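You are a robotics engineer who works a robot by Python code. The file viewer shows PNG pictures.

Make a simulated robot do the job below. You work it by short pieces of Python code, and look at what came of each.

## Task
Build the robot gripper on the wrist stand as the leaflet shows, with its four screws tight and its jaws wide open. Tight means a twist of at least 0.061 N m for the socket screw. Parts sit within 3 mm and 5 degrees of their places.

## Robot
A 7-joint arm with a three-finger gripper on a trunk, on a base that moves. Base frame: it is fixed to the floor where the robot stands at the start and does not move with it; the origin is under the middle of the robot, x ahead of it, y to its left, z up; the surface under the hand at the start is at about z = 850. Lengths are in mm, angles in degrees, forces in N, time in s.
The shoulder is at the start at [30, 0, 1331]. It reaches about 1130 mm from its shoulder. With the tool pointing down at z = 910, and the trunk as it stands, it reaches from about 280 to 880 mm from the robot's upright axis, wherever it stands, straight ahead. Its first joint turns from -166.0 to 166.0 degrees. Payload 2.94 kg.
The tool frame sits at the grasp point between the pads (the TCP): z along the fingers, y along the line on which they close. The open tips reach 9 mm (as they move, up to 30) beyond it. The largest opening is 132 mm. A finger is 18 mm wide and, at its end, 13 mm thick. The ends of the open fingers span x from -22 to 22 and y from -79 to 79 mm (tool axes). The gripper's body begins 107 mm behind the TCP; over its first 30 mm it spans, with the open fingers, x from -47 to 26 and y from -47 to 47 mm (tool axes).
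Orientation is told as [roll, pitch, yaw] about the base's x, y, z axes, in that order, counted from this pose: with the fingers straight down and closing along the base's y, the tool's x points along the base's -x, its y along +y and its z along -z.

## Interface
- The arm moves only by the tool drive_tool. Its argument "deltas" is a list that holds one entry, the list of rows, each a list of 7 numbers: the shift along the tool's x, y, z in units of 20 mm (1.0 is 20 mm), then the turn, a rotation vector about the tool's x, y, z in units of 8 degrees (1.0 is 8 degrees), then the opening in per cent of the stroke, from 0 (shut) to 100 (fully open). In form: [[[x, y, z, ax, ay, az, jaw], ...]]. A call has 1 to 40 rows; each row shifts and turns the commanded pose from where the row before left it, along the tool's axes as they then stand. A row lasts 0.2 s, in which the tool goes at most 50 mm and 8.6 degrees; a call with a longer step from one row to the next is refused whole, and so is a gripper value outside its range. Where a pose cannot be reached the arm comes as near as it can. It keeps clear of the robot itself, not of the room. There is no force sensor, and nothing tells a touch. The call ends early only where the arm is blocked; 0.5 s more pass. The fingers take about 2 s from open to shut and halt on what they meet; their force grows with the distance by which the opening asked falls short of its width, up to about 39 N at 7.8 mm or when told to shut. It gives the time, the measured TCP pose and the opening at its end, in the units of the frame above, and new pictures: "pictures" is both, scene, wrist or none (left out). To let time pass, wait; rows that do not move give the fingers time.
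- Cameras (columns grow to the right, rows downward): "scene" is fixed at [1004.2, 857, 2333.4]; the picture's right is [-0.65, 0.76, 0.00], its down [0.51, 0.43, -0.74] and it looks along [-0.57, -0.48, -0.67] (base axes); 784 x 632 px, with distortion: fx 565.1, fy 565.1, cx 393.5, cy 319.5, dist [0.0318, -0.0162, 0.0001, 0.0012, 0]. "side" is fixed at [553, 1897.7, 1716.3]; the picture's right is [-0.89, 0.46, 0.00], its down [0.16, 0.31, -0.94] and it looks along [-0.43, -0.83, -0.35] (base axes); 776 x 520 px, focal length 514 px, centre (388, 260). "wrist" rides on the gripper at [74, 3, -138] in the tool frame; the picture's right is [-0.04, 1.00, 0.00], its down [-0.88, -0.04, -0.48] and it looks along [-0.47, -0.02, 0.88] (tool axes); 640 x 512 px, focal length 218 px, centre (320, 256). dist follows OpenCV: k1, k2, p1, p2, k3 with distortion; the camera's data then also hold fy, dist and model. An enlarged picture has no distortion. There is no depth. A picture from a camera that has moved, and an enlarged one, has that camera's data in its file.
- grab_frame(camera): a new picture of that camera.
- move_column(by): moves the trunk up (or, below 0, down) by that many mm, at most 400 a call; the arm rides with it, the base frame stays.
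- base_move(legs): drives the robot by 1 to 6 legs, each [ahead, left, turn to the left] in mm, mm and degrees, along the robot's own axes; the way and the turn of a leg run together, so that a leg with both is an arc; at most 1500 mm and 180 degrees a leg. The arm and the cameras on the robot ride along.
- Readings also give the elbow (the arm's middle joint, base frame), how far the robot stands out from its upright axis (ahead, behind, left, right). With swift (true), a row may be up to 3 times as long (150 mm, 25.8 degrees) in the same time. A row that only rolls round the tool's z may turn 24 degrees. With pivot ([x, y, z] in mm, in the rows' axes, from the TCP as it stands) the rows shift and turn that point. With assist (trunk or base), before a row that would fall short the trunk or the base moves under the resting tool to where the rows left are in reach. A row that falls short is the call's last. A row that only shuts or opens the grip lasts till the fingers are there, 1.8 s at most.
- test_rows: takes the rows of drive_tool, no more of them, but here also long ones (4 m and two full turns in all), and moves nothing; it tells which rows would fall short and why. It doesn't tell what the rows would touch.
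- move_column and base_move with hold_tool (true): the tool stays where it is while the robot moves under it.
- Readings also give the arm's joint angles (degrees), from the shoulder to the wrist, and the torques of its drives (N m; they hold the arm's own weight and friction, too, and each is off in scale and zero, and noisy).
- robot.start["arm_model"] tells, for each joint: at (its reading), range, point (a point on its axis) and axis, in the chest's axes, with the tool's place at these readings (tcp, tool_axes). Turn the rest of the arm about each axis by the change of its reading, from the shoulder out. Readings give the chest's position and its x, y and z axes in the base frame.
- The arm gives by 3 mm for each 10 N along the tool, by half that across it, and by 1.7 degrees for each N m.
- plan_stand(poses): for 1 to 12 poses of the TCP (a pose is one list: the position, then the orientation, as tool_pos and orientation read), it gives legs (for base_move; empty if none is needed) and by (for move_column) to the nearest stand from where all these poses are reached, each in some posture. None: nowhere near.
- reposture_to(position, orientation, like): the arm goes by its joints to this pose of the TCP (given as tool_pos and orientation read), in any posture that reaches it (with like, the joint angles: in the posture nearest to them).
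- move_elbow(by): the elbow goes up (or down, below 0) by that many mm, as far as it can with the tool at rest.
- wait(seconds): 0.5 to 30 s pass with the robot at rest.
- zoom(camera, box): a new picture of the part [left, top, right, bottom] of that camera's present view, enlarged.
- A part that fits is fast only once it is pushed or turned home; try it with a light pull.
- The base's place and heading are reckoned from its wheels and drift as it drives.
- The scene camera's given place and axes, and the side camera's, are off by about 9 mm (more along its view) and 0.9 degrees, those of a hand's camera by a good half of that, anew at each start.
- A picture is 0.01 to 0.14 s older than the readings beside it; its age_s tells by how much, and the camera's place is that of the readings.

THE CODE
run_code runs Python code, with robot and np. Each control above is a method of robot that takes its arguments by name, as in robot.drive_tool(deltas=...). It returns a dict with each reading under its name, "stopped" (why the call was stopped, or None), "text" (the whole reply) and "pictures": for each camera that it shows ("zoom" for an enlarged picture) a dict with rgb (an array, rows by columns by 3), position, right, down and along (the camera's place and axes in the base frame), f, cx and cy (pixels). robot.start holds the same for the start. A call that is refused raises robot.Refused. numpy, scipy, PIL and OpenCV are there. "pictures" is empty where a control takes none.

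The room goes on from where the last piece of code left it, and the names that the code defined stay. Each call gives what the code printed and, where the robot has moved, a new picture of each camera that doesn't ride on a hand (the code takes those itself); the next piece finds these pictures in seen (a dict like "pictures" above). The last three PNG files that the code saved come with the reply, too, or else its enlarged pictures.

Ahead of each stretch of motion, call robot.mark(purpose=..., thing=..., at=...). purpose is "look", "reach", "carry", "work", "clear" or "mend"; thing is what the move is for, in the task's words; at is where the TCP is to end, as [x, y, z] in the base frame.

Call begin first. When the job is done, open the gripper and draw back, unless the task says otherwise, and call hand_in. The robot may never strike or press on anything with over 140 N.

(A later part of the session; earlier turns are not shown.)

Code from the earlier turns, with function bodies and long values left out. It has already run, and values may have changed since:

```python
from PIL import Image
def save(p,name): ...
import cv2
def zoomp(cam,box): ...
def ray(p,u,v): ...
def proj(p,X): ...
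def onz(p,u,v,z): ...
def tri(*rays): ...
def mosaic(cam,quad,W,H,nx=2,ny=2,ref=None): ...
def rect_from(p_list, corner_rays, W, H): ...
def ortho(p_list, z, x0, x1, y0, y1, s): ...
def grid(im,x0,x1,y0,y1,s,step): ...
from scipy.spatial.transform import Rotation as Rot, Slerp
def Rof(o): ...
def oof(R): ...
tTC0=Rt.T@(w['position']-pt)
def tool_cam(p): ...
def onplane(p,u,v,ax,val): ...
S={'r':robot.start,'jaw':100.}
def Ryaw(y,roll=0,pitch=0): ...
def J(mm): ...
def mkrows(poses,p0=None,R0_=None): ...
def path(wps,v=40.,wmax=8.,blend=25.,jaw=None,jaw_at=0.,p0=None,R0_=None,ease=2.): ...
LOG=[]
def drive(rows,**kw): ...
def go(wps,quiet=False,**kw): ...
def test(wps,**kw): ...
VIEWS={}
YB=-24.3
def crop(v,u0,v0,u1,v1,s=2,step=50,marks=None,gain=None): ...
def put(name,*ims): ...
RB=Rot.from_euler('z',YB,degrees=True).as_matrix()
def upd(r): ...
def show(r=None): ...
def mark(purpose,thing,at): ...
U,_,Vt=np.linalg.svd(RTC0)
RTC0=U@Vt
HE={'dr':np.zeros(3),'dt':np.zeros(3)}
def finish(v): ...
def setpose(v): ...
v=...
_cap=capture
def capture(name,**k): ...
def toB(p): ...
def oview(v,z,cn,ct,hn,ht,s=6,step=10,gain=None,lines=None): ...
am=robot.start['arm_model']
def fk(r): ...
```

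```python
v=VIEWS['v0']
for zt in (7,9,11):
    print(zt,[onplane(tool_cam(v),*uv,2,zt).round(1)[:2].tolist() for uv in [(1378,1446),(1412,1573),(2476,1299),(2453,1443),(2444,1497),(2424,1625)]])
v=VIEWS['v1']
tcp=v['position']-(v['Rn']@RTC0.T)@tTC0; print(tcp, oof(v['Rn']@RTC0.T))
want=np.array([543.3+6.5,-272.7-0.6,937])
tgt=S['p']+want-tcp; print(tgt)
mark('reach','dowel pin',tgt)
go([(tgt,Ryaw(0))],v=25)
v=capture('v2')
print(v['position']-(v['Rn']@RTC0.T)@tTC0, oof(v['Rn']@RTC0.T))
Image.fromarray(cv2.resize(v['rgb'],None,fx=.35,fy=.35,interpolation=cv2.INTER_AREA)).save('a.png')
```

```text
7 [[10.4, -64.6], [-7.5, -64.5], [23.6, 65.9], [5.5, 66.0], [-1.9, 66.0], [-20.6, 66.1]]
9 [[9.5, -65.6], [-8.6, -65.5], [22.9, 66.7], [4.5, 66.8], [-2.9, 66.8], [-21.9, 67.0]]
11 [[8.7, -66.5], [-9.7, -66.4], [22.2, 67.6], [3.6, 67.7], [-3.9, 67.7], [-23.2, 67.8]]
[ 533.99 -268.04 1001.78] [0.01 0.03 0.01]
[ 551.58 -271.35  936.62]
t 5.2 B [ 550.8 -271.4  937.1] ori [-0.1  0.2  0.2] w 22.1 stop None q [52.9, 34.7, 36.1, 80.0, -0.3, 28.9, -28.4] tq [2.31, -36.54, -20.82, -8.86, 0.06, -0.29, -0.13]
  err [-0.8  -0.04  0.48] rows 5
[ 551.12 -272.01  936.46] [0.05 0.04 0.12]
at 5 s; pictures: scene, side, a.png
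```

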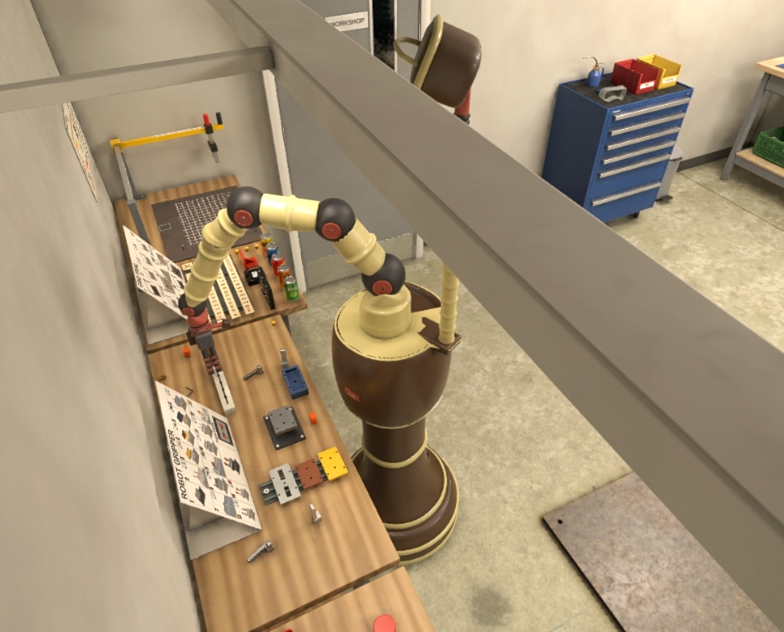

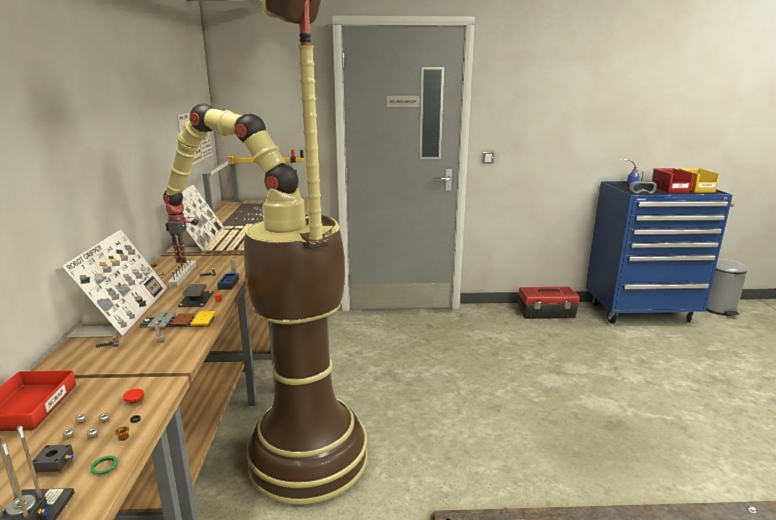

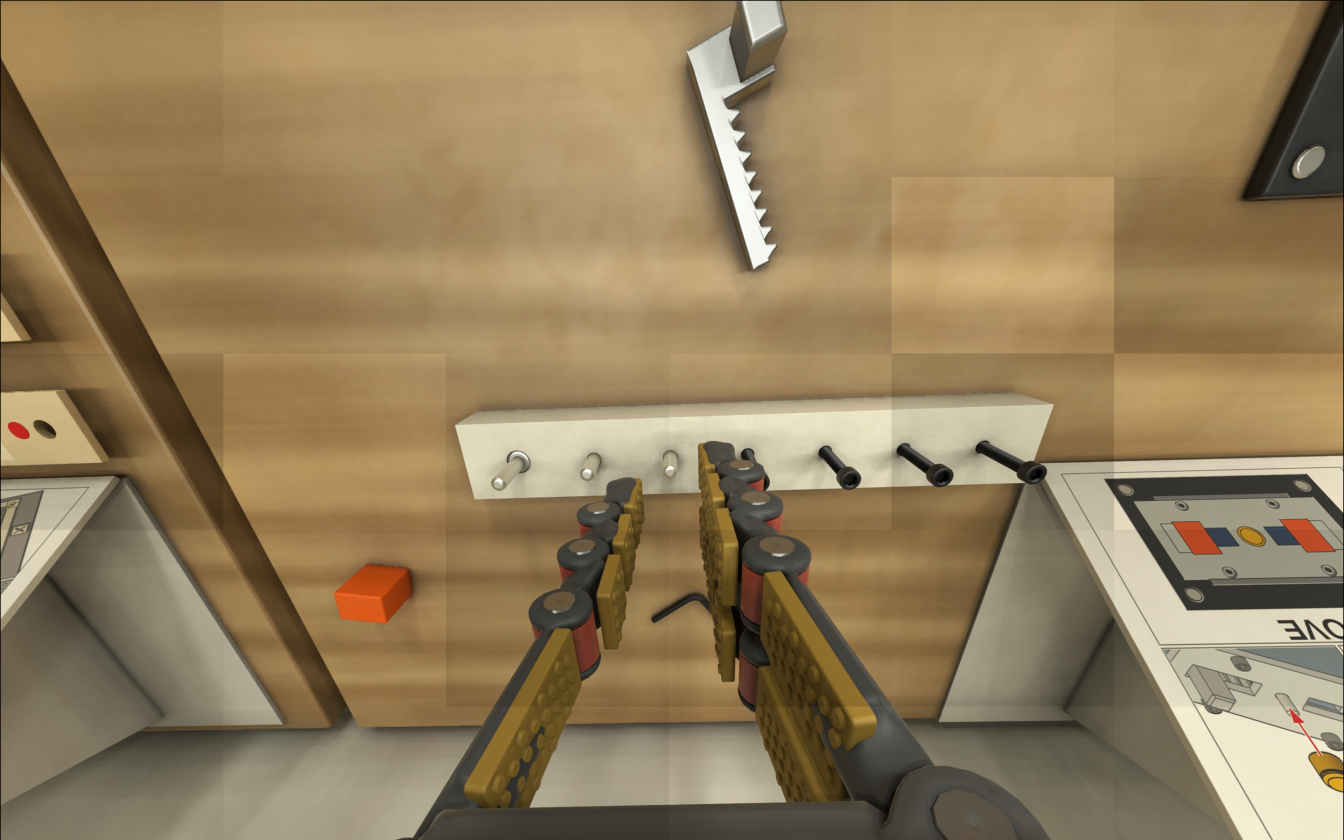

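```python
from scipy.optimize import least_squares
from scipy.spatial import cKDTree
sift=cv2.SIFT_create(nfeatures=9000,contrastThreshold=0.012,edgeThreshold=8)
def feats(v,z=860,s=3.):
    c=v['position']; ax=np.array([v['along'][0],v['along'][1]]);ax/=np.linalg.norm(ax)
    h=c[2]-z; cen=c[:2]+ax*h*0.45; half=min(1.5*h,480)
    n0,n1,t0,t1=cen[0]-half,cen[0]+half,cen[1]-half,cen[1]+half
    im=ortho([v],z,n0,n1,t0,t1,s); g=cv2.cvtColor(im,cv2.COLOR_RGB2GRAY)
    m=cv2.erode((g>0).astype(np.uint8),np.ones((15,15)))
    kp,de=sift.detectAndCompute(g,m)
    P=np.array([k.pt for k in kp]); X=np.stack([n1-P[:,1]/s,t1-P[:,0]/s,np.full(len(P),float(z))],-1)
    uv=proj(v,X); sz=np.array([k.size for k in kp])/s
    ok=sz<6
    v['kp']=uv[ok];v['de']=de[ok];v['ks']=sz[ok]
def rays(v,uv):
    d=v['along']+((uv[:,0]-v['cx'])/v['f'])[:,None]*v['right']+((uv[:,1]-v['cy'])/v['f'])[:,None]*v['down']
    return d/np.linalg.norm(d,axis=1)[:,None]
def tri2(a,ua,b,ub):
    da,db=rays(a,ua),rays(b,ub); w_=a['position']-b['position']
    B=(da*db).sum(1);D=da@w_;E=db@w_;den=np.maximum(1-B*B,1e-9)
    sa=(B*E-D)/den;sb=(E-B*D)/den
    Xa=a['position']+da*sa[:,None];Xb=b['position']+db*sb[:,None]
    return (Xa+Xb)/2,np.linalg.norm(Xa-Xb,axis=1)
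MATCH={}
def match(na,nb,tol=5):
    a,b=VIEWS[na],VIEWS[nb]
    for v in (a,b):
        if 'kp' not in v: feats(v)
    ms=cv2.BFMatcher().knnMatch(a['de'],b['de'],k=2)
    I=np.array([(m.queryIdx,m.trainIdx) for m,n in ms if m.distance<0.75*n.distance])
    if len(I)<8: return 0
    ua,ub=a['kp'][I[:,0]],b['kp'][I[:,1]]
    X,e=tri2(a,ua,b,ub); ok=(e<tol)&(X[:,2]>835)&(X[:,2]<1000)&(np.linalg.norm(ua-ub,axis=1)>6)
    MATCH[(na,nb)]=(ua[ok],ub[ok]); return ok.sum()
for pr in [('v0','v1'),('v0','v2'),('v1','v2')]:
    print(pr,match(*pr)); a,b=VIEWS[pr[0]],VIEWS[pr[1]]; X,e=tri2(a,MATCH[pr][0],b,MATCH[pr][1]); print(np.percentile(e,[25,50,75]),np.percentile(X[:,2],[10,25,50,75,90]))
def BA(names,free=None,he=True,sp=1.0,sr=0.15,verbose=True):
    free=names if free is None else free
    prs=[p for p in MATCH if p[0] in names and p[1] in names and (p[0] in free or p[1] in free or he)]
    def setx(x):
        if he: HE['dr']=x[:3];HE['dt']=x[3:6]
        for i,n in enumerate(free): VIEWS[n]['corr']=x[6+6*i:12+6*i]
        for n in names: setpose(VIEWS[n])
    def epi(pr):
        a,b=VIEWS[pr[0]],VIEWS[pr[1]];ua,ub=MATCH[pr]
        da,db=rays(a,ua),rays(b,ub);bl=b['position']-a['position'];bl/=np.linalg.norm(bl)
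        na_=np.cross(bl,da);nb_=np.cross(bl,db)
        return (na_*db).sum(1)/np.sqrt((na_**2).sum(1)+(nb_**2).sum(1))*1306
    def f(x,c):
        setx(x); r=np.concatenate([epi(p) for p in prs])
        r=np.sign(r)*np.sqrt(c*c*np.log1p((r/c)**2))/0.7
        pri=[x[:3]/0.5,x[3:6]/3]+[np.r_[x[6+6*i:9+6*i]/sr,x[9+6*i:12+6*i]/sp] for i in range(len(free))]
        return np.concatenate([r]+pri)
    x=np.concatenate([HE['dr'],HE['dt']]+[VIEWS[n].get('corr',np.zeros(6)) for n in free])
    for c in (5,1.5,.7): x=least_squares(f,x,args=(c,)).x
    setx(x)
    if verbose:
        print('HE',HE)
        for n in free: print(n,VIEWS[n]['corr'])
        for p in prs: e=np.abs(epi(p)); print(p,len(e),np.median(e).round(2),(e<1.5).sum())
BA(['v0','v1','v2'])
```

```text
('v0', 'v1') 14
[0.84 1.19 1.89] [841.35 860.4  865.95 887.37 905.76]
('v0', 'v2') 13
[2.1  2.21 2.63] [848.76 866.1  874.56 903.13 907.98]
('v1', 'v2') 124
[1.24 1.56 2.  ] [840.   844.85 874.92 906.91 929.49]
HE {'dr': array([-0.03, -0.38,  0.1 ]), 'dt': array([ 0.51,  0.16, -0.02])}
v0 [-0.   -0.04 -0.11 -0.01 -0.14  0.14]
v1 [-0.05  0.01  0.1   1.07  0.7  -0.69]
v2 [ 0.07 -0.01  0.01 -1.06 -0.56  0.55]
('v0', 'v1') 14 0.5 14
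('v0', 'v2') 13 0.51 11
('v1', 'v2') 124 0.38 96
at 5 s; pictures: none, as the robot has not moved
```

```python
from scipy.ndimage import map_coordinates
HE['dr']=np.zeros(3);HE['dt']=np.zeros(3)
for v in VIEWS.values(): v['corr']=np.zeros(6); setpose(v)
P={}   # model parameters
MOD={} # name -> function(P,view) -> list of polylines (N,3)
def seg(a,b,n=12,m=0.06):
    s=np.linspace(m,1-m,n)[:,None]; return np.asarray(a,float)*(1-s)+np.asarray(b,float)*s
def circ(c,r,n=20,a0=0,a1=360):
    a=np.radians(np.linspace(a0,a1,n,endpoint=(a1-a0)<360)); return np.asarray(c,float)+r*np.stack([np.cos(a),np.sin(a),0*a],-1)
def rect(hx,hy,z,n=14,c=(0,0),sides='nfrl'):
    x,y=c
    d={'n':seg([x-hx,y-hy,z],[x-hx,y+hy,z],n),'f':seg([x+hx,y-hy,z],[x+hx,y+hy,z],n),'r':seg([x-hx,y-hy,z],[x+hx,y-hy,z],n),'l':seg([x-hx,y+hy,z],[x+hx,y+hy,z],n)}
    return [d[k] for k in sides]
def posem(P,k):
    R=Rot.from_euler('xyz',[P.get(k+'.rx',0),P.get(k+'.ry',0),P.get(k+'.a',0)],degrees=True).as_matrix()
    return R,np.array([P[k+'.n'],P[k+'.t'],P[k+'.z']])
def place(P,k,Ls):
    R,c=posem(P,k); return [L@R.T+c for L in Ls]
def local_cam(P,k,v):
    R,c=posem(P,k); return R.T@(v['position']-c)
def cyl(c,r,z0,z1,cam,n=8):
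    d=np.array(cam[:2])-np.array(c[:2]);D=np.linalg.norm(d);a=np.arctan2(d[1],d[0]);b=np.arccos(min(1,r/D))
    return [seg([c[0]+r*np.cos(a+s*b),c[1]+r*np.sin(a+s*b),z0],[c[0]+r*np.cos(a+s*b),c[1]+r*np.sin(a+s*b),z1],n,0) for s in (1,-1)]
def arc(c,r,cam,near=True,half=70,n=9):
    a=np.degrees(np.arctan2(cam[1]-c[1],cam[0]-c[0]))+(0 if near else 180); return circ(c,r,n,a-half,a+half)
def measure(v,L,rng):
    q=proj(v,L); tg=np.gradient(q,axis=0); tg/=np.linalg.norm(tg,axis=1)[:,None]+1e-9; nr=np.stack([-tg[:,1],tg[:,0]],-1)
    s=np.arange(-rng-1,rng+1.01,0.5); im=v['rgb']; H,W=im.shape[:2]
    prof=0
    for o in (-1.5,0,1.5):
        pts=(q[:,None,:]+nr[:,None,:]*s[None,:,None]+o*tg[:,None,:]).astype(np.float32)
        prof=prof+cv2.remap(im,pts[...,0],pts[...,1],cv2.INTER_LINEAR).astype(float)/3
    g=np.linalg.norm(prof[:,2:]-prof[:,:-2],axis=-1); ss=s[1:-1]
    g=cv2.GaussianBlur(g,(5,1),0.9)
    sc=g**0.7*np.exp(-.5*(ss/(0.8*rng))**2)
    pk=np.zeros_like(g,bool); pk[:,1:-1]=(g[:,1:-1]>=g[:,:-2])&(g[:,1:-1]>=g[:,2:])
    k=np.clip((sc*pk).argmax(1),1,len(ss)-2); i=np.arange(len(k))
    a,b,c=g[i,k-1],g[i,k],g[i,k+1]; d=np.clip(0.5*(a-c)/np.minimum(a-2*b+c,-1e-6),-1,1)
    off=ss[k]+0.5*d
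    ok=(b>v.get('gmin',6))&pk[i,k]&(q[:,0]>rng+3)&(q[:,0]<W-rng-3)&(q[:,1]>rng+3)&(q[:,1]<H-rng-3)&(((L-v['position'])@v['along'])>10)
    if 'mask' in v:
        qi=np.clip(q/8,0,[v['mask'].shape[1]-1,v['mask'].shape[0]-1]).astype(int); ok&=v['mask'][qi[:,1],qi[:,0]]==0
    return q+nr*off[:,None],nr,ok
def fingermask(v,wd=None):
    # rough silhouette of the fingers, in tool frame boxes
    wd=v['w'] if wd is None else wd; h=wd/2; zt=tipz(wd); tc=tool_cam(v)
    m=np.zeros((v['rgb'].shape[0]//8+1,v['rgb'].shape[1]//8+1),np.uint8)
    def box(x0,x1,y0,y1,z0,z1):
        q=proj(tc,np.array([[x,y,z] for x in (x0,x1) for y in (y0,y1) for z in (z0,z1)]))/8
        cv2.fillConvexPoly(m,cv2.convexHull(np.round(q).astype(np.int32)),1)
    box(-24,24,h-.5,h+17,zt-25,zt+1.5);box(-24,25,h-.5,h+24,zt-85,zt-20);box(-10.5,10.5,-h-16,-h+1.5,zt-25,zt+1.5);box(-12,13,-h-24,-h+1.5,zt-85,zt-20)
    box(-24,25,min(h,25)+3,max(h+24,50),-107,zt-75);box(-12,13,-max(h+24,50),-min(h,25)-3,-107,zt-75)
    v['mask']=m
def tipz(wd): return float(np.interp(wd,[0,22,60,100,132],[29,30,29,21,9]))
def fit(obs,free,views=(),he=False,rngs=(14,7,4,3),prior=None,verbose=True,sp=1.0,sr=0.15,sig=1.5):
    """obs: list of (viewname, modelname)"""
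    free=list(free);views=list(views);prior=prior or {}
    allv=sorted(set(o[0] for o in obs))
    def setx(x):
        for i,k in enumerate(free): P[k]=float(x[i])
        j=len(free)
        for n in views: VIEWS[n]['corr']=x[j:j+6].copy(); j+=6
        if he: HE['dr']=x[j:j+3].copy();HE['dt']=x[j+3:j+6].copy()
        for n in (allv if he else views):
            if 'Rn' in VIEWS[n]: setpose(VIEWS[n])
    x=np.concatenate([[P.setdefault(k,0.) for k in free]]+[VIEWS[n].get('corr',np.zeros(6)) for n in views]+([HE['dr'],HE['dt']] if he else []))
    x0=x.copy()
    for rng in rngs:
        setx(x); M=[]
        for vn,mn in obs:
            v=VIEWS[vn]; ms=[measure(v,L,rng) for L in MOD[mn](P,v)]
            M.append([np.concatenate([m[i] for m in ms]) for i in range(3)])
        c=max(0.6,rng/5)
        def raw():
            return [((proj(VIEWS[vn],np.concatenate(MOD[mn](P,VIEWS[vn])))-m[0])*m[1]).sum(1)[m[2]] for (vn,mn),m in zip(obs,M)]
        def f(x):
            setx(x); r=np.concatenate(raw()); r=np.sign(r)*np.sqrt(c*c*np.log1p((r/c)**2))/sig
            pr=[[(P[k]-prior[k][0])/prior[k][1] for k in prior],(x[:len(free)]-x0[:len(free)])/30]
            for n in views: cc=VIEWS[n]['corr'];pr+=[cc[:3]/sr,cc[3:]/sp]
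            if he: pr+=[HE['dr']/.5,HE['dt']/3]
            return np.concatenate([r]+pr)
        def jac(x):
            f0=f(x);Jm=np.empty((len(f0),len(x)))
            for i in range(len(x)):
                y=x.copy();y[i]+=1e-4;Jm[:,i]=(f(y)-f0)/1e-4
            return Jm
        res=least_squares(f,x,jac=jac,max_nfev=25); x=res.x
    setx(x); sd=np.sqrt(np.diag(np.linalg.pinv(res.jac.T@res.jac)))
    if verbose:
        print(' '.join('%s=%.2f(%.2f)'%(k,P[k],sd[i]) for i,k in enumerate(free)))
        for n in views: print(' ',n,VIEWS[n]['corr'])
        if he: print('  HE',HE,sd[-6:])
        print('  ',' '.join('%s/%s:%d/%d,%.2f'%(o[0],o[1],(np.abs(r)<1.2).sum(),len(m[2]),np.median(np.abs(r)) if len(r) else -1) for o,r,m in zip(obs,raw(),M)))
def overlay(vn,mods,pad=40,s=None,size=900,gain=None,box=None):
    v=VIEWS[vn]; q=np.concatenate([proj(v,L) for m in mods for L in MOD[m](P,v)])
    if box is None:
        u0,v0=np.maximum(q.min(0)-pad,0);u1,v1=np.minimum(q.max(0)+pad,[v['rgb'].shape[1],v['rgb'].shape[0]])
    else: u0,v0,u1,v1=box
    u0,v0,u1,v1=int(u0),int(v0),int(u1),int(v1)
    s=s or min(4,size/max(u1-u0,v1-v0))
    im=crop(v,u0,v0,u1,v1,s,step=100 if s<2 else 50,gain=gain)
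    for a in q: cv2.circle(im,(int((a[0]-u0)*s*16),int((a[1]-v0)*s*16)),18,(255,0,0),-1,cv2.LINE_AA,4)
    return im
P.update({'strip.n':543.5,'strip.t':-237,'strip.z':870,'strip.a':0.5,'strip.W':36,'strip.L':263,'strip.sp':35.7,'table':850,'dow.r':3,'dow.h':19,'scr.r':2.4})
HAVE={'d1':1,'d2':1,'sh':1,'s0':1,'s1':1,'s2':1,'s3':1}
def m_strip(P,v):
    cam=local_cam(P,'strip',v);hx,hy=P['strip.W']/2,P['strip.L']/2
    Ls=rect(hx,hy,0,40,sides='nf')+rect(hx,hy,0,14,sides='rl')
    have=v.get('have',HAVE)
    for k,i in (('d1',-1),('d2',-2)):
        c=[0,i*P['strip.sp'],0]
        if have[k]: Ls+=cyl(c,P['dow.r'],3,P['dow.h']-4,cam)
    return place(P,'strip',Ls)
MOD['strip']=m_strip
for v in VIEWS.values(): fingermask(v); v['have']=dict(HAVE)
ob=[(n,'strip') for n in ('v0','v1','v2')]
fit(ob,['strip.n','strip.t','strip.z','strip.a','strip.W','strip.L','strip.sp','dow.r'],views=['v0','v1','v2'],rngs=(20,12,7,4,3),he=True)
put('a.png',overlay('v2',['strip'],size=1500))
put('b.png',overlay('v0',['strip'],size=1000))
```

```text
strip.n=544.09(3.04) strip.t=-238.31(3.04) strip.z=873.44(3.34) strip.a=-0.36(0.33) strip.W=36.10(0.22) strip.L=260.85(1.43) strip.sp=35.16(0.21) dow.r=2.99(0.04)
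  v0 [ 0.01  0.01 -0.01  0.   -0.11  0.2 ]
  v1 [-0.02 -0.05  0.06  0.9   0.73 -0.72]
  v2 [-0.02  0.03 -0.05 -0.9  -0.61  0.52]
  HE {'dr': array([ 0.36, -0.25,  0.08]), 'dt': array([0.43, 0.21, 0.04])} [0.11 0.2  0.31 2.84 2.88 2.99]
   v0/strip:104/140,0.13 v1/strip:118/140,0.07 v2/strip:121/140,0.08
at 5 s; pictures: a.png, b.png
```

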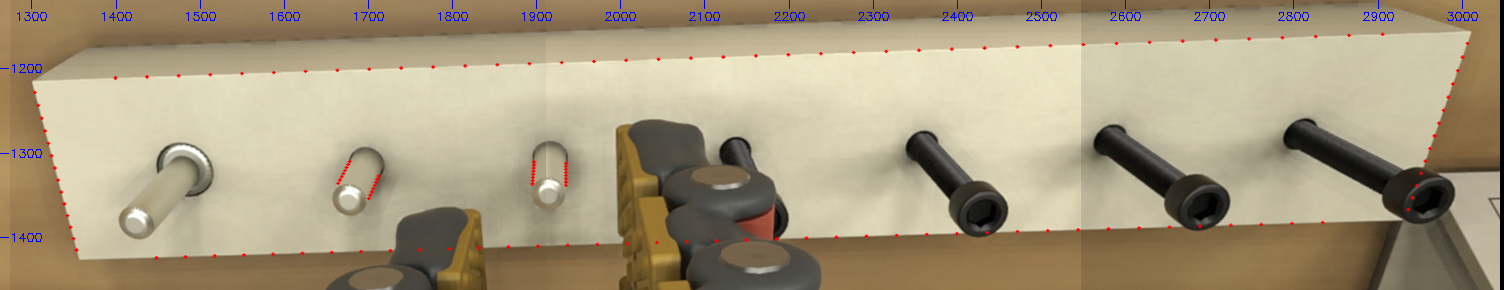

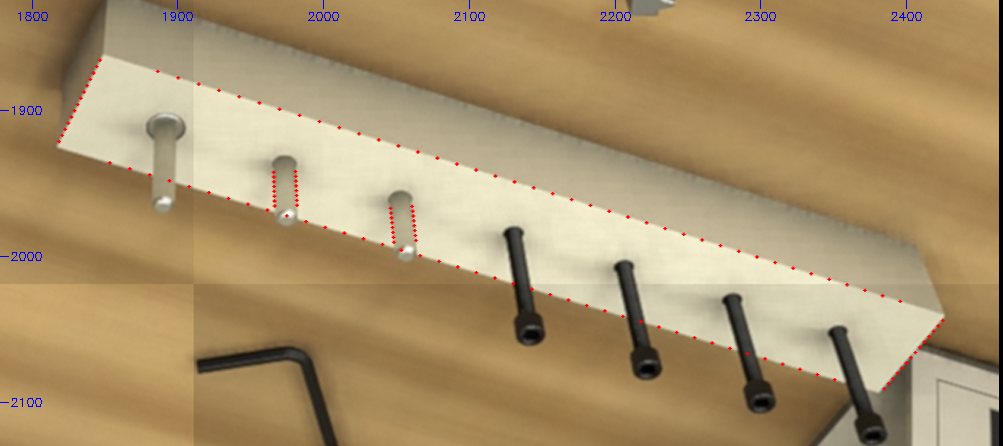

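```python
def finish(v):
    v['Rn']=v['tR']@RTC0; v['pn']=v['tp']+v['tR']@tTC0; v['corr']=np.zeros(6); setpose(v); fingermask(v); v.setdefault('have',dict(HAVE))
def tool_cam(p):
    q=dict(p); q['position']=tTC0+HE['dt']; q['right'],q['down'],q['along']=(Rot.from_rotvec(HE['dr'],degrees=True).as_matrix()@RTC0).T; return q
def toolpose(v):
    Rc=np.array([v['right'],v['down'],v['along']]).T
    R=Rc@(Rot.from_rotvec(HE['dr'],degrees=True).as_matrix()@RTC0).T
    return v['position']-R@(tTC0+HE['dt']),R
HE['dr']=np.zeros(3);HE['dt']=np.zeros(3)
for v in VIEWS.values(): finish(v)
def he_prior():
    Rr=Rot.from_rotvec(HE['dr'],degrees=True).as_matrix()
    a=Rr@(np.array([0.7,0.62,8.6])-tTC0)+tTC0+HE['dt']-[0,0,9]
    b=Rr@(np.array([0.15,0.7,30])-tTC0)+tTC0+HE['dt']-[0,0,30]
    return np.r_[a/[.5,.2,.7],(b[0]+0.44*b[2])/.4,b[1]/.2]
import inspect
_src='''
def fit(obs,free,views=(),he=False,rngs=(14,7,4,3),prior=None,verbose=True,sp=0.4,sr=0.1,sig=1.5):
    free=list(free);views=list(views);prior=prior or {}
    allv=sorted(set(o[0] for o in obs))
    def setx(x):
        for i,k in enumerate(free): P[k]=float(x[i])
        j=len(free)
        for n in views: VIEWS[n]['corr']=x[j:j+6].copy(); j+=6
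        if he: HE['dr']=x[j:j+3].copy();HE['dt']=x[j+3:j+6].copy()
        for n in (allv if he else views):
            if 'Rn' in VIEWS[n]: setpose(VIEWS[n])
    x=np.concatenate([[P.setdefault(k,0.) for k in free]]+[VIEWS[n].get('corr',np.zeros(6)) for n in views]+([HE['dr'],HE['dt']] if he else []))
    x0=x.copy()
    for rng in rngs:
        setx(x); M=[]
        for vn,mn in obs:
            v=VIEWS[vn]; ms=[measure(v,L,rng) for L in MOD[mn](P,v)]
            M.append([np.concatenate([m[i] for m in ms]) for i in range(3)])
        c=max(0.6,rng/5)
        def raw():
            return [((proj(VIEWS[vn],np.concatenate(MOD[mn](P,VIEWS[vn])))-m[0])*m[1]).sum(1)[m[2]] for (vn,mn),m in zip(obs,M)]
        def f(x):
            setx(x); r=np.concatenate(raw()); r=np.sign(r)*np.sqrt(c*c*np.log1p((r/c)**2))/sig
            pr=[[(P[k]-prior[k][0])/prior[k][1] for k in prior],(x[:len(free)]-x0[:len(free)])/30]
            for n in views: cc=VIEWS[n]['corr'];pr+=[cc[:3]/sr,cc[3:]/sp]
            if he: pr+=[HE['dr']/.5,HE['dt']/3,he_prior()]
            return np.concatenate([r]+pr)
        def jac(x):
            f0=f(x);Jm=np.empty((len(f0),len(x)))
            for i in range(len(x)):
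                y=x.copy();y[i]+=1e-4;Jm[:,i]=(f(y)-f0)/1e-4
            return Jm
        res=least_squares(f,x,jac=jac,max_nfev=25); x=res.x
    setx(x); sd=np.sqrt(np.diag(np.linalg.pinv(res.jac.T@res.jac)))
    if he:
        for v in VIEWS.values():
            if 'Rn' in v: setpose(v)
    if verbose:
        print(' '.join('%s=%.2f(%.2f)'%(k,P[k],sd[i]) for i,k in enumerate(free)))
        for n in views: print(' ',n,VIEWS[n]['corr'])
        if he: print('  HE',HE,sd[-6:])
        print('  ',' '.join('%s/%s:%d/%d,%.2f'%(o[0],o[1],(np.abs(r)<1.2).sum(),len(m[2]),np.median(np.abs(r)) if len(r) else -1) for o,r,m in zip(obs,raw(),M)))
'''
exec(_src)
def setpose(v):
    # corrections turn about the tool point
    c=v.get('corr',np.zeros(6))
    Rtool=Rot.from_rotvec(c[:3],degrees=True).as_matrix()@v['tR']
    Rc=Rtool@Rot.from_rotvec(HE['dr'],degrees=True).as_matrix()@RTC0
    v['position']=v['tp']+c[3:]+Rtool@(tTC0+HE['dt']); v['right'],v['down'],v['along']=Rc.T
for v in VIEWS.values(): finish(v)
P.update({'strip.W':36,'strip.L':260,'strip.sp':35})
fit(ob,['strip.n','strip.t','strip.z','strip.a','dow.r'],views=['v0','v1','v2'],rngs=(20,12,7,4,3),he=True,sp=0.6,sr=0.15)
v=VIEWS['v2']; print(toolpose(v)[0],oof(toolpose(v)[1]))
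def heightat(v,uv,nt):
    o,d=ray(v,*uv); s=((np.array(nt)-o[:2])@d[:2])/(d[:2]@d[:2]); return o+d*s
def spos(i): return place(P,'strip',[np.array([[0,i*35.,0]])])[0][0]
for i,uv in [(-1,(1915,1346)),(-2,(1677,1356)),(-3,(1424,1382)),(1,(2430,1372)),(2,(2692,1362)),(3,(2957,1354))]:
    print(i,spos(i),heightat(v,uv,spos(i)[:2]))
print('table',heightat(v,(1366,1176),place(P,'strip',[np.array([[-18,-130,0]])])[0][0][:2]))
```

```text
strip.n=544.38(0.62) strip.t=-237.20(0.45) strip.z=873.40(0.75) strip.a=-0.20(0.23) dow.r=2.98(0.04)
  v0 [-0.02 -0.05  0.07  0.33  0.19  0.09]
  v1 [-0.03 -0.   -0.04 -0.07  0.   -0.18]
  v2 [ 0.03 -0.02 -0.04 -0.26 -0.19  0.1 ]
  HE {'dr': array([ 0.3 , -0.35,  0.03]), 'dt': array([0.44, 0.2 , 1.07])} [0.1  0.14 0.21 0.53 0.36 0.65]
   v0/strip:106/140,0.16 v1/strip:118/140,0.07 v2/strip:120/140,0.11
[ 550.52 -271.58  937.2 ] [-0.07  0.18  0.16]
-1 [ 544.25 -272.2   873.4 ] [ 544.27 -272.    891.9 ]
-2 [ 544.13 -307.2   873.4 ] [ 544.18 -307.12  892.87]
-3 [ 544.01 -342.2   873.4 ] [ 544.   -342.21  900.39]
1 [ 544.5 -202.2  873.4] [ 544.5  -202.2   908.19]
2 [ 544.62 -167.2   873.4 ] [ 544.53 -167.14  907.71]
3 [ 544.75 -132.2   873.4 ] [ 544.68 -132.17  907.67]
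table [ 526.32 -366.94  847.08]
at 5 s; pictures: none, as the robot has not moved
```

```python
def grip(j,n=1):
    r=drive([[0,0,0,0,0,0,float(j)]]*n); show(); return r
def rel(d,v=10,rot=None,jaw=None,**k):
    R=S['R'] if rot is None else Rot.from_euler('xyz',rot,degrees=True).as_matrix()@S['R']
    return go([(S['p']+np.array(d,float),R)],v=v,jaw=jaw,**k)
def near(name,box=(200,150,440,330)):
    return capture(name,box=box)
def fixed(cam,X,half=None):
    # 6x enlargement of a fixed camera round bench point X, in bench frame
    p=robot.start['pictures'][cam]; u,v_=proj(toB(p),X)
    if cam=='scene':
        x=(u-p['cx'])/p['f'];y=(v_-p['cy'])/p['f'];r2=x*x+y*y;k=1+.0318*r2-.0162*r2*r2;u=p['cx']+x*k*p['f'];v_=p['cy']+y*k*p['f']
    h,w_=p['rgb'].shape[:2]; hw=half or w_/12; hh=hw*h/w_
    return toB(zoomp(cam,[u-hw,v_-hh,u+hw,v_+hh]))
def fx(cam,X,r=110,s=2.5,gain=None):
    z=fixed(cam,X); u,v_=proj(z,X); return crop(z,u-r,v_-r,u+r,v_+r,s,gain=gain)
tp,tR=toolpose(VIEWS['v2'])
want=np.array([550.75,-272.2,909.5])
mark('reach','dowel pin',want)
rel(want-tp,v=12,rot=[0.07,-0.18,0])
v=near('v3')
fit([('v3','strip')],[],views=['v3']); print(toolpose(v)[0],oof(toolpose(v)[1]))
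put('a.png',crop(v,1750,1200,2150,1600,2),fx('side',[544,-272,890]))
```

```text
t 6.6 B [ 551.  -271.7  909.2] ori [ 0.1 -0.6 -0.4] w 22.1 stop None q [53.1, 37.5, 36.9, 78.3, 0.8, 26.6, -29.1] tq [3.11, -36.72, -21.17, -9.13, 0.04, -0.2, -0.19]
  err [ 0.02  0.3  -0.2 ] rows 5

  v3 [ 0.07  0.    0.05  0.1   0.01 -0.04]
   v3/strip:109/140,0.11
[ 551.13 -271.7   909.16] [ 0.17 -0.6  -0.35]
at 7 s; pictures: scene, side, a.png
```

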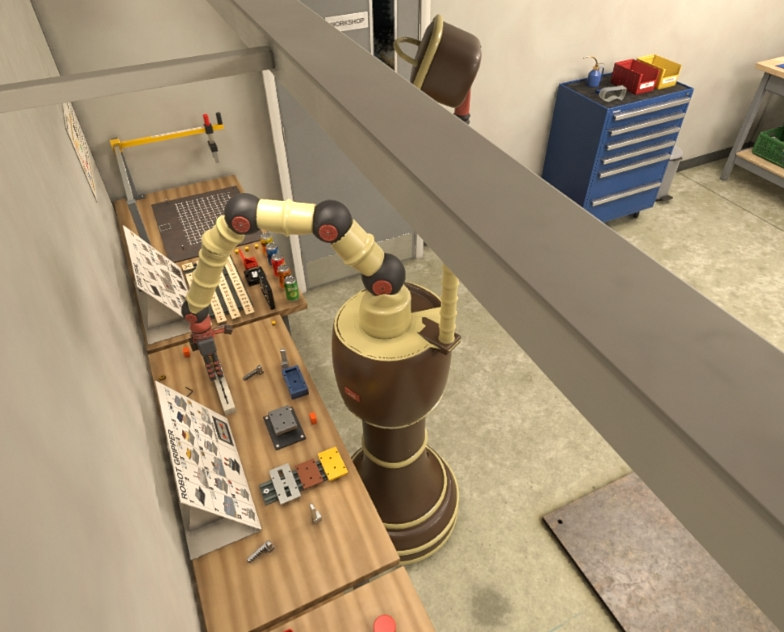

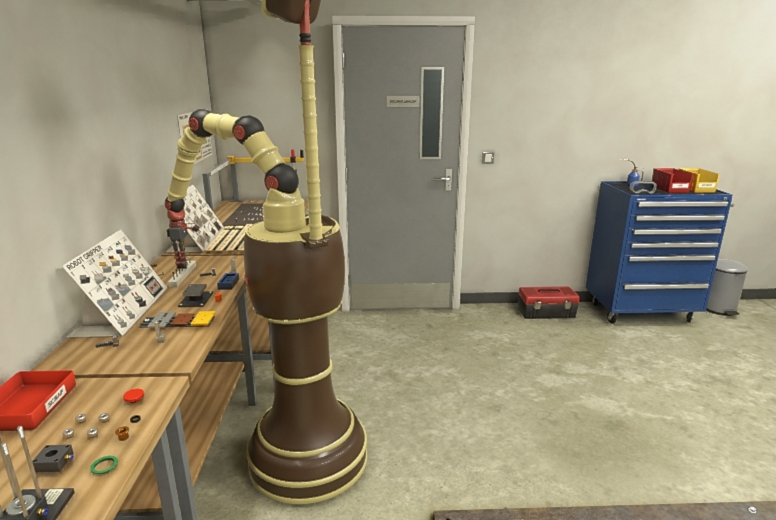

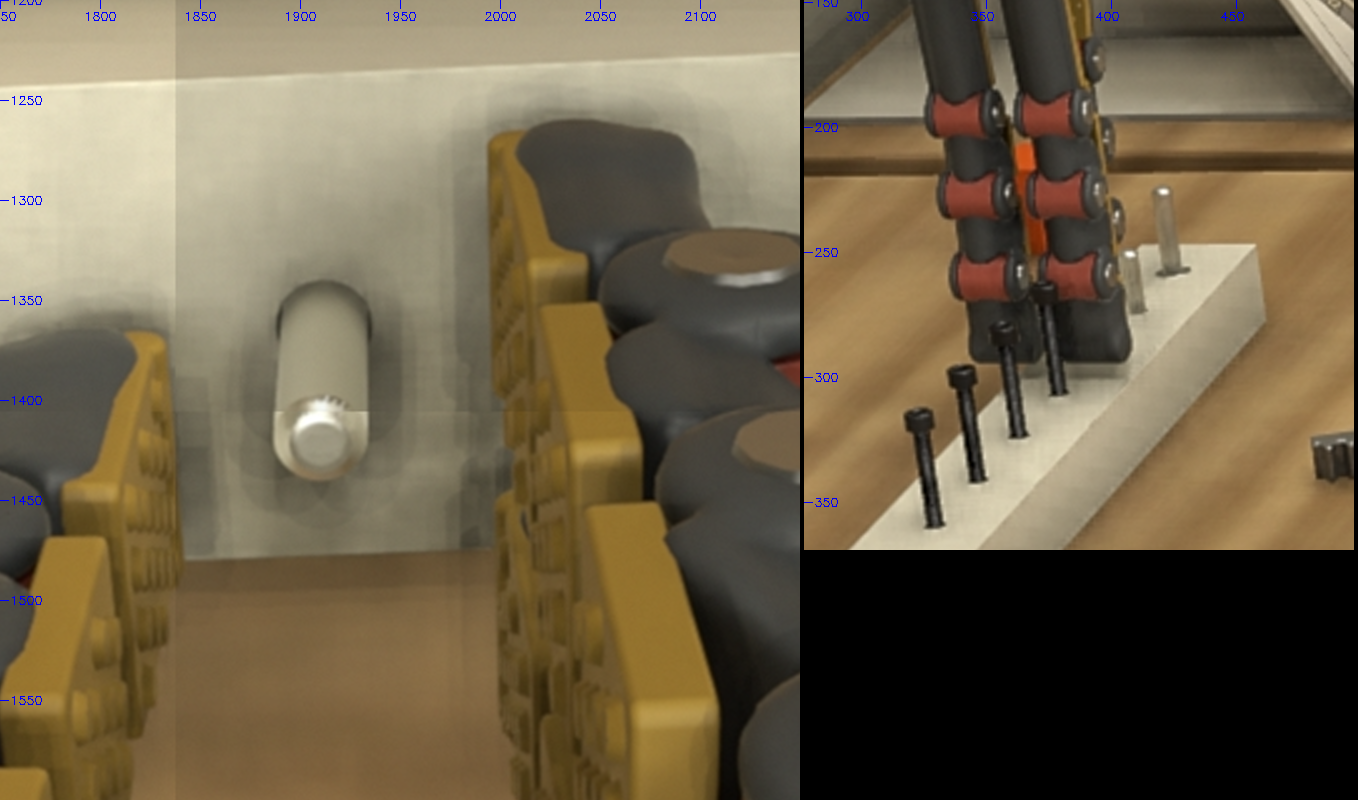

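```python
rows=mkrows([(S['p']+[-.6,-.4,0],S['R'],J(14))]); drive(rows+[[0,0,0,0,0,0,0.]]); show()
v=near('v4')
fit([('v4','strip')],[],views=['v4']); print(toolpose(v)[0],oof(toolpose(v)[1]))
put('a.png',crop(v,1750,1200,2150,1600,2))
```

```text
t 8.2 B [ 550.7 -272.9  908.9] ori [ 0.2 -0.3 -0.4] w 5.9 stop None q [53.2, 37.6, 36.8, 78.3, 0.9, 26.9, -29.2] tq [3.3, -36.85, -21.18, -8.88, -0.01, -0.27, -0.16]

  v4 [ 0.06 -0.03  0.05  0.29  0.23  0.18]
   v4/strip:96/140,0.10
[ 550.96 -272.63  909.08] [ 0.26 -0.33 -0.35]
at 8 s; pictures: scene, side, a.png
```

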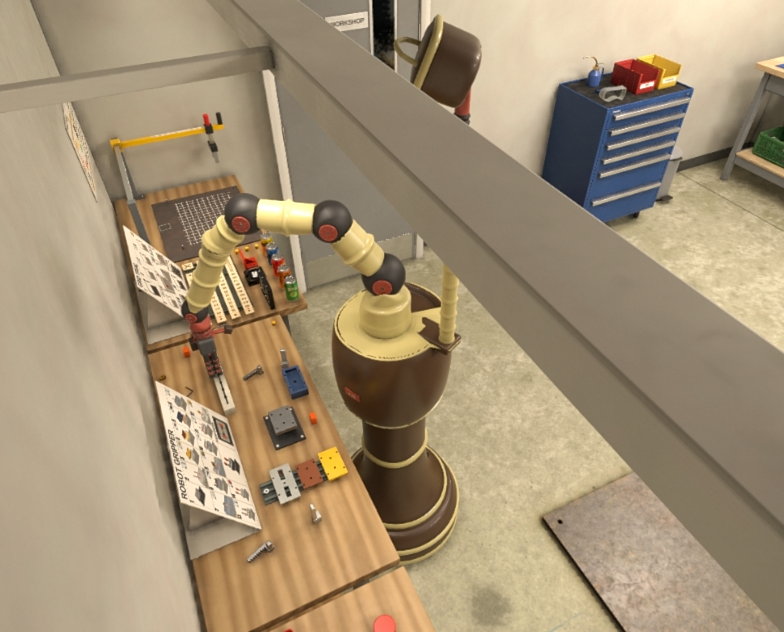

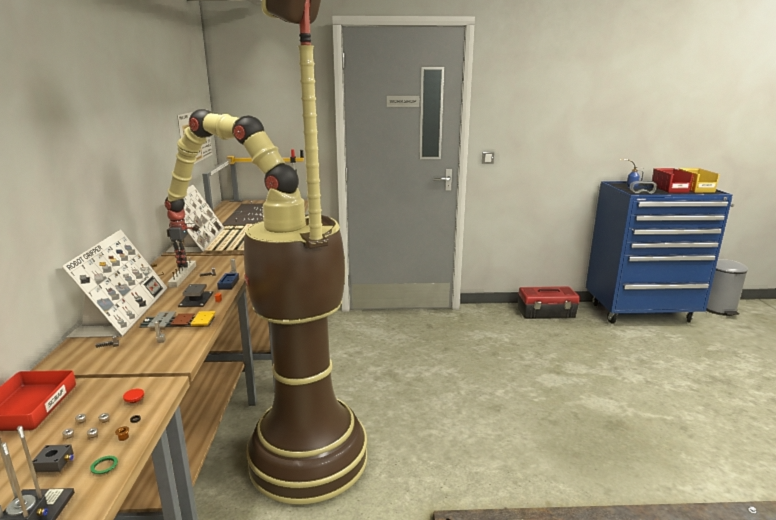

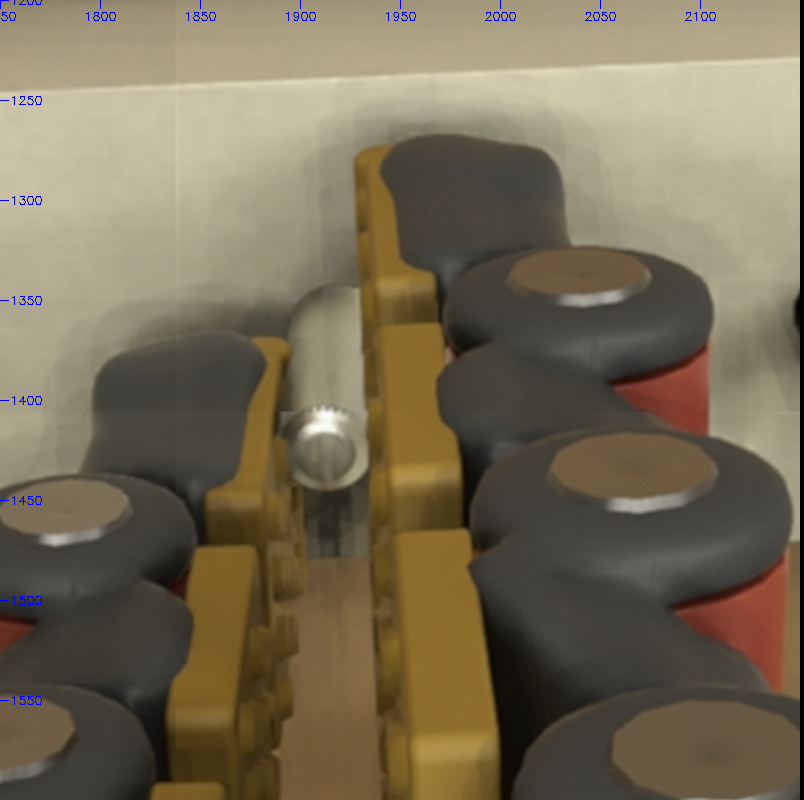

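```python
G=toolpose(VIEWS['v4']); print('dowel top in tool',G[1].T@(np.r_[spos(-1)[:2],892.3]-G[0]))
tgt=np.array([404,17,985.])
mark('carry','dowel pin',tgt)
go([(S['p']+[0,0,22],None,12),(S['p']+[0,0,70],None,30),(tgt,Ryaw(0))],blend=30)
HAVE['d1']=0
v=capture('v5')
Image.fromarray(cv2.resize(v['rgb'],None,fx=.35,fy=.35,interpolation=cv2.INTER_AREA)).save('a.png')
put('b.png',oview(v,898,400,35,45,60,8,10,gain=.8),crop(v,1800,1200,2050,1500,2.4))
```

```text
dowel top in tool [ 6.81  0.31 16.74]
t 11.6 B [403.6  17.4 984.7] ori [-0.3 -0.1 -0. ] w 5.9 stop None q [23.5, 7.8, 47.1, 112.0, -1.5, 12.9, 2.3] tq [1.91, -22.83, -16.47, -5.2, 0.03, -0.26, -0.1]
  err [-0.41  0.43 -0.3 ] rows 14
at 12 s; pictures: scene, side, a.png, b.png
```

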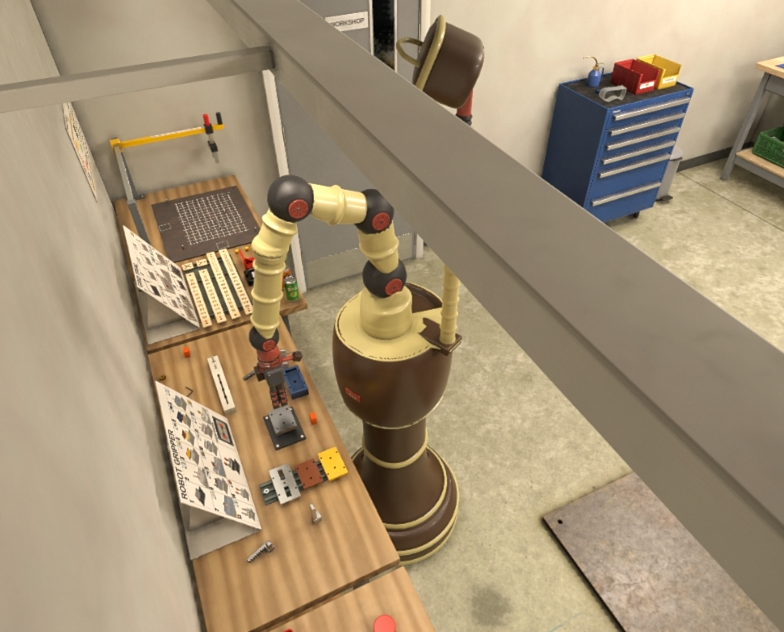

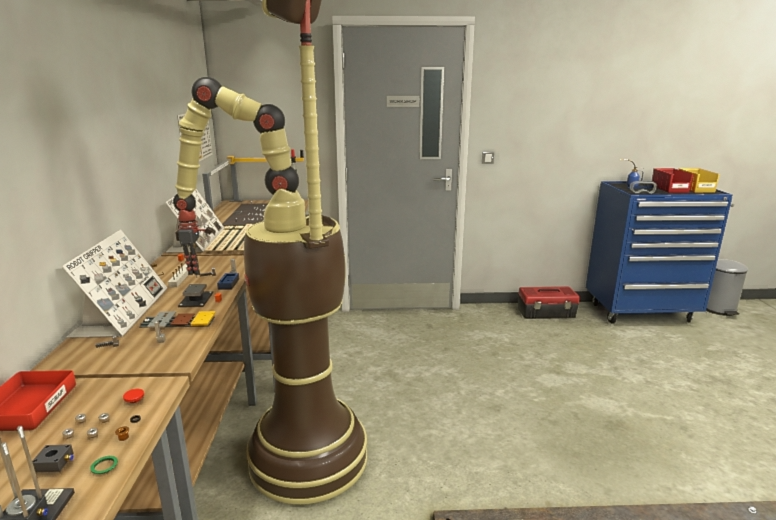

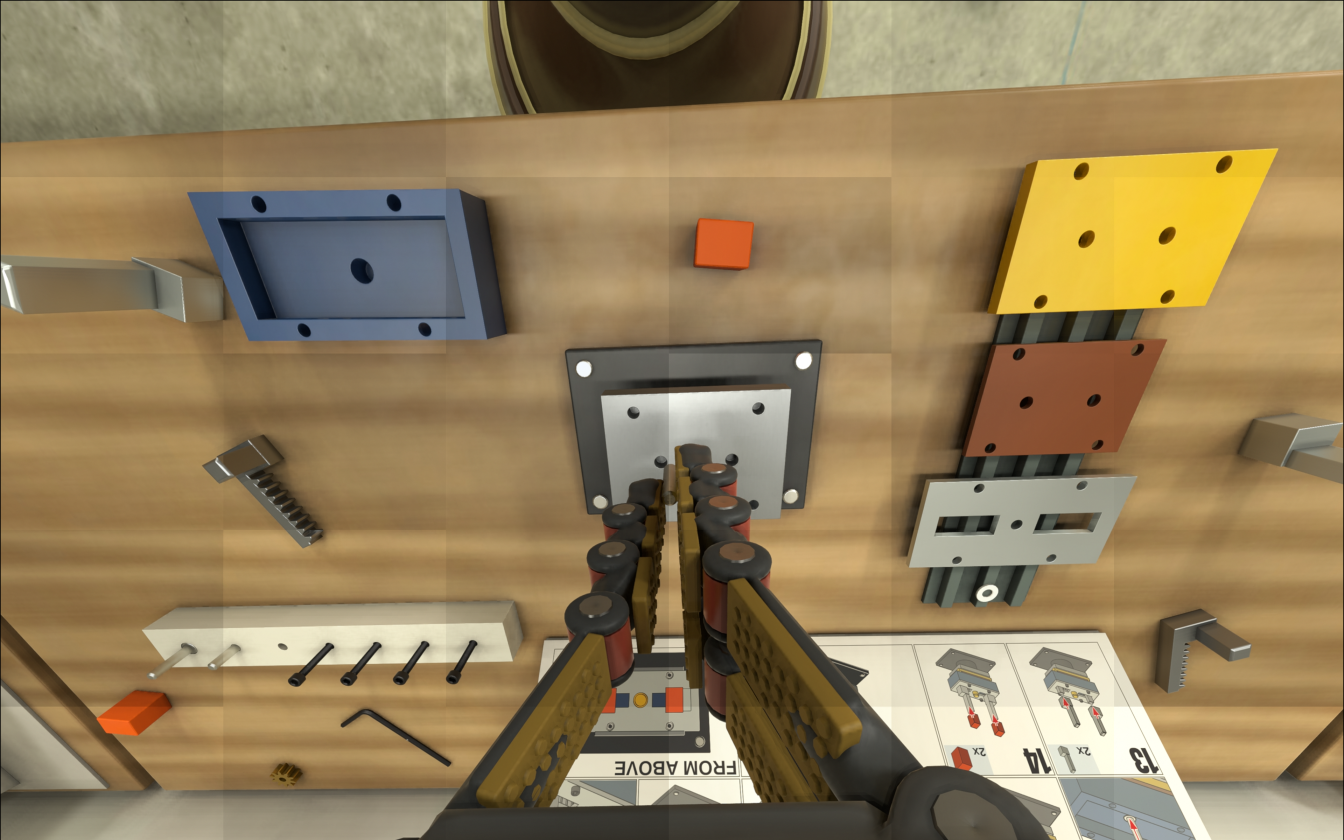

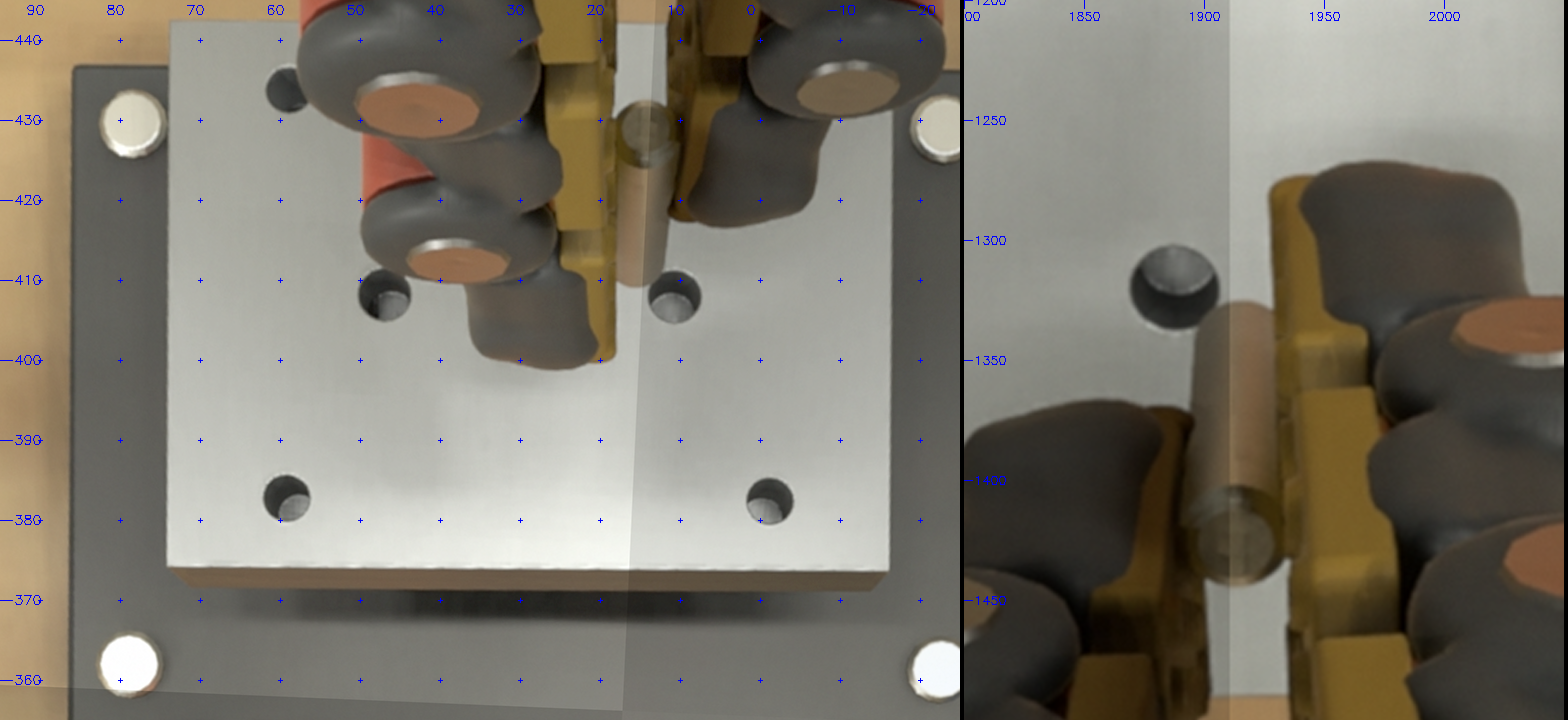

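```python
P.update({'st.n':408,'st.t':28.8,'st.z':898,'st.a':-0.3,'st.W':68.3,'st.L':90.3,'h.d':18,'h.sx':25.5,'h.sy':30.2,'st.rd':3.25,'st.rs':2.9,'sb.W':100,'sb.L':140,'sb.z':-42})
def holes(P,rd,rs,z=0,dow=(1,-1),n=16):
    return [circ([0,s*P['h.d'],z],rd,n) for s in dow]+[circ([a*P['h.sx'],b*P['h.sy'],z],rs,n) for a in (1,-1) for b in (1,-1)]
def m_stand(P,v):
    return place(P,'st',rect(P['st.W']/2,P['st.L']/2,0,24)+holes(P,P['st.rd'],P['st.rs']))
MOD['st']=m_stand
fit([('v5','st')],['st.n','st.t','st.a','st.W','st.L','h.d','h.sx','h.sy','st.rd','st.rs'],rngs=(8,4,3))
allv=['v0','v1','v2','v3','v5']
fit([(n,'strip') for n in allv]+[('v1','st'),('v5','st')],['strip.n','strip.t','strip.z','strip.a','st.n','st.t','st.z','st.a','st.W','st.L','h.d','h.sx','h.sy','st.rd','st.rs'],views=allv,he=True,sp=.6,sr=.15,rngs=(14,8,4,3))
put('a.png',overlay('v5',['st'],size=700),overlay('v1',['st'],size=700))
```

```text
st.n=408.01(0.09) st.t=28.85(0.04) st.a=-0.36(0.07) st.W=68.14(0.20) st.L=90.38(0.09) h.d=18.12(0.11) h.sx=25.46(0.11) h.sy=30.17(0.07) st.rd=3.31(0.07) st.rs=2.93(0.05)
   v5/st:115/192,0.10
strip.n=544.46(0.48) strip.t=-237.31(0.36) strip.z=873.47(0.70) strip.a=-0.26(0.12) st.n=407.14(0.67) st.t=28.95(0.53) st.z=899.13(0.84) st.a=-0.48(0.13) st.W=67.81(0.30) st.L=89.82(0.32) h.d=18.00(0.13) h.sx=25.34(0.14) h.sy=30.00(0.12) st.rd=3.30(0.08) st.rs=2.91(0.05)
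  v0 [ 0.02 -0.08  0.09  0.36  0.27  0.16]
  v1 [-0.03 -0.08 -0.02 -0.09 -0.12 -0.13]
  v2 [ 0.03 -0.03 -0.04 -0.2  -0.3   0.16]
  v3 [ 0.08 -0.01  0.05  0.14 -0.11  0.01]
  v5 [-0.09  0.15 -0.08 -0.2   0.28 -0.19]
  HE {'dr': array([ 0.3 , -0.29,  0.09]), 'dt': array([0.26, 0.28, 0.99])} [0.08 0.11 0.12 0.45 0.28 0.63]
   v0/strip:106/140,0.16 v1/strip:118/140,0.10 v2/strip:120/140,0.13 v3/strip:109/140,0.10 v5/strip:86/124,0.24 v1/st:30/192,0.09 v5/st:115/192,0.11
at 12 s; pictures: a.png
```

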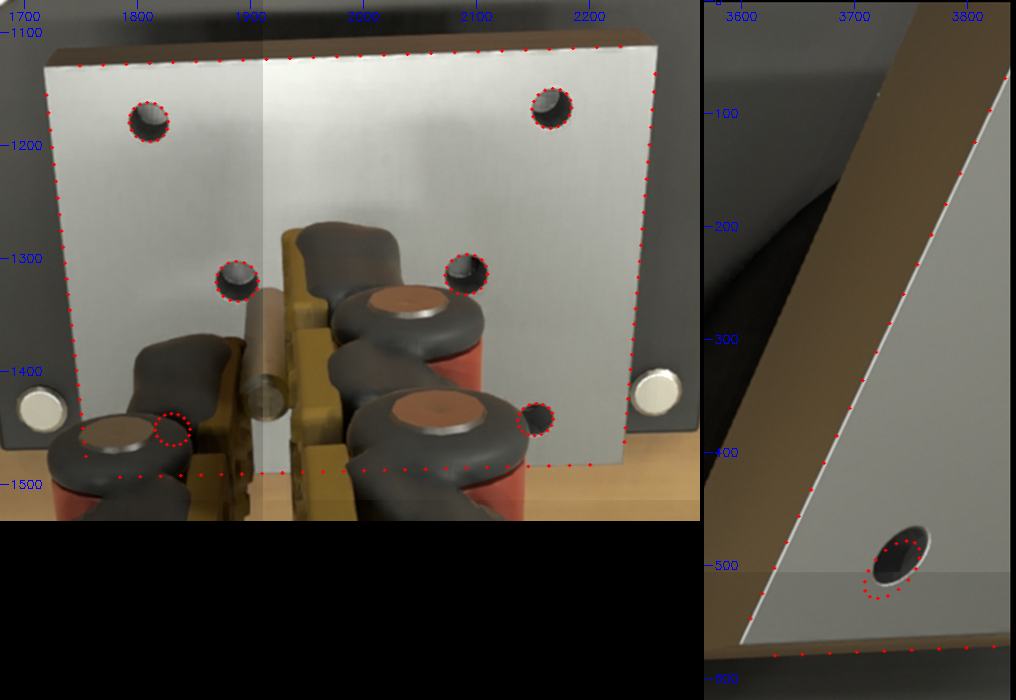

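```python
put('a.png',overlay('v5',['strip'],size=1200))
v=VIEWS['v1']; print([onz(v,*uv,899.1) for uv in [(3740,491),(3600,569)]])
v=VIEWS['v5']
print('rack1 corners'); 
put('b.png',oview(VIEWS['v1'],855,425,-230,45,45,6,10),oview(VIEWS['v5'],855,425,-230,45,45,6,10),oview(VIEWS['v0'],855,425,-230,45,45,6,10))
put('c.png',oview(VIEWS['v1'],855,440,-25,25,25,10,10,gain=.6),oview(VIEWS['v2'],855,440,-25,25,25,10,10,gain=.6),oview(VIEWS['v5'],855,440,-25,25,25,10,10,gain=.6))
```

```text
[array([430.8 ,  -1.11, 899.1 ]), array([439.26, -15.81, 899.1 ])]
rack1 corners
at 12 s; pictures: a.png, b.png, c.png
```

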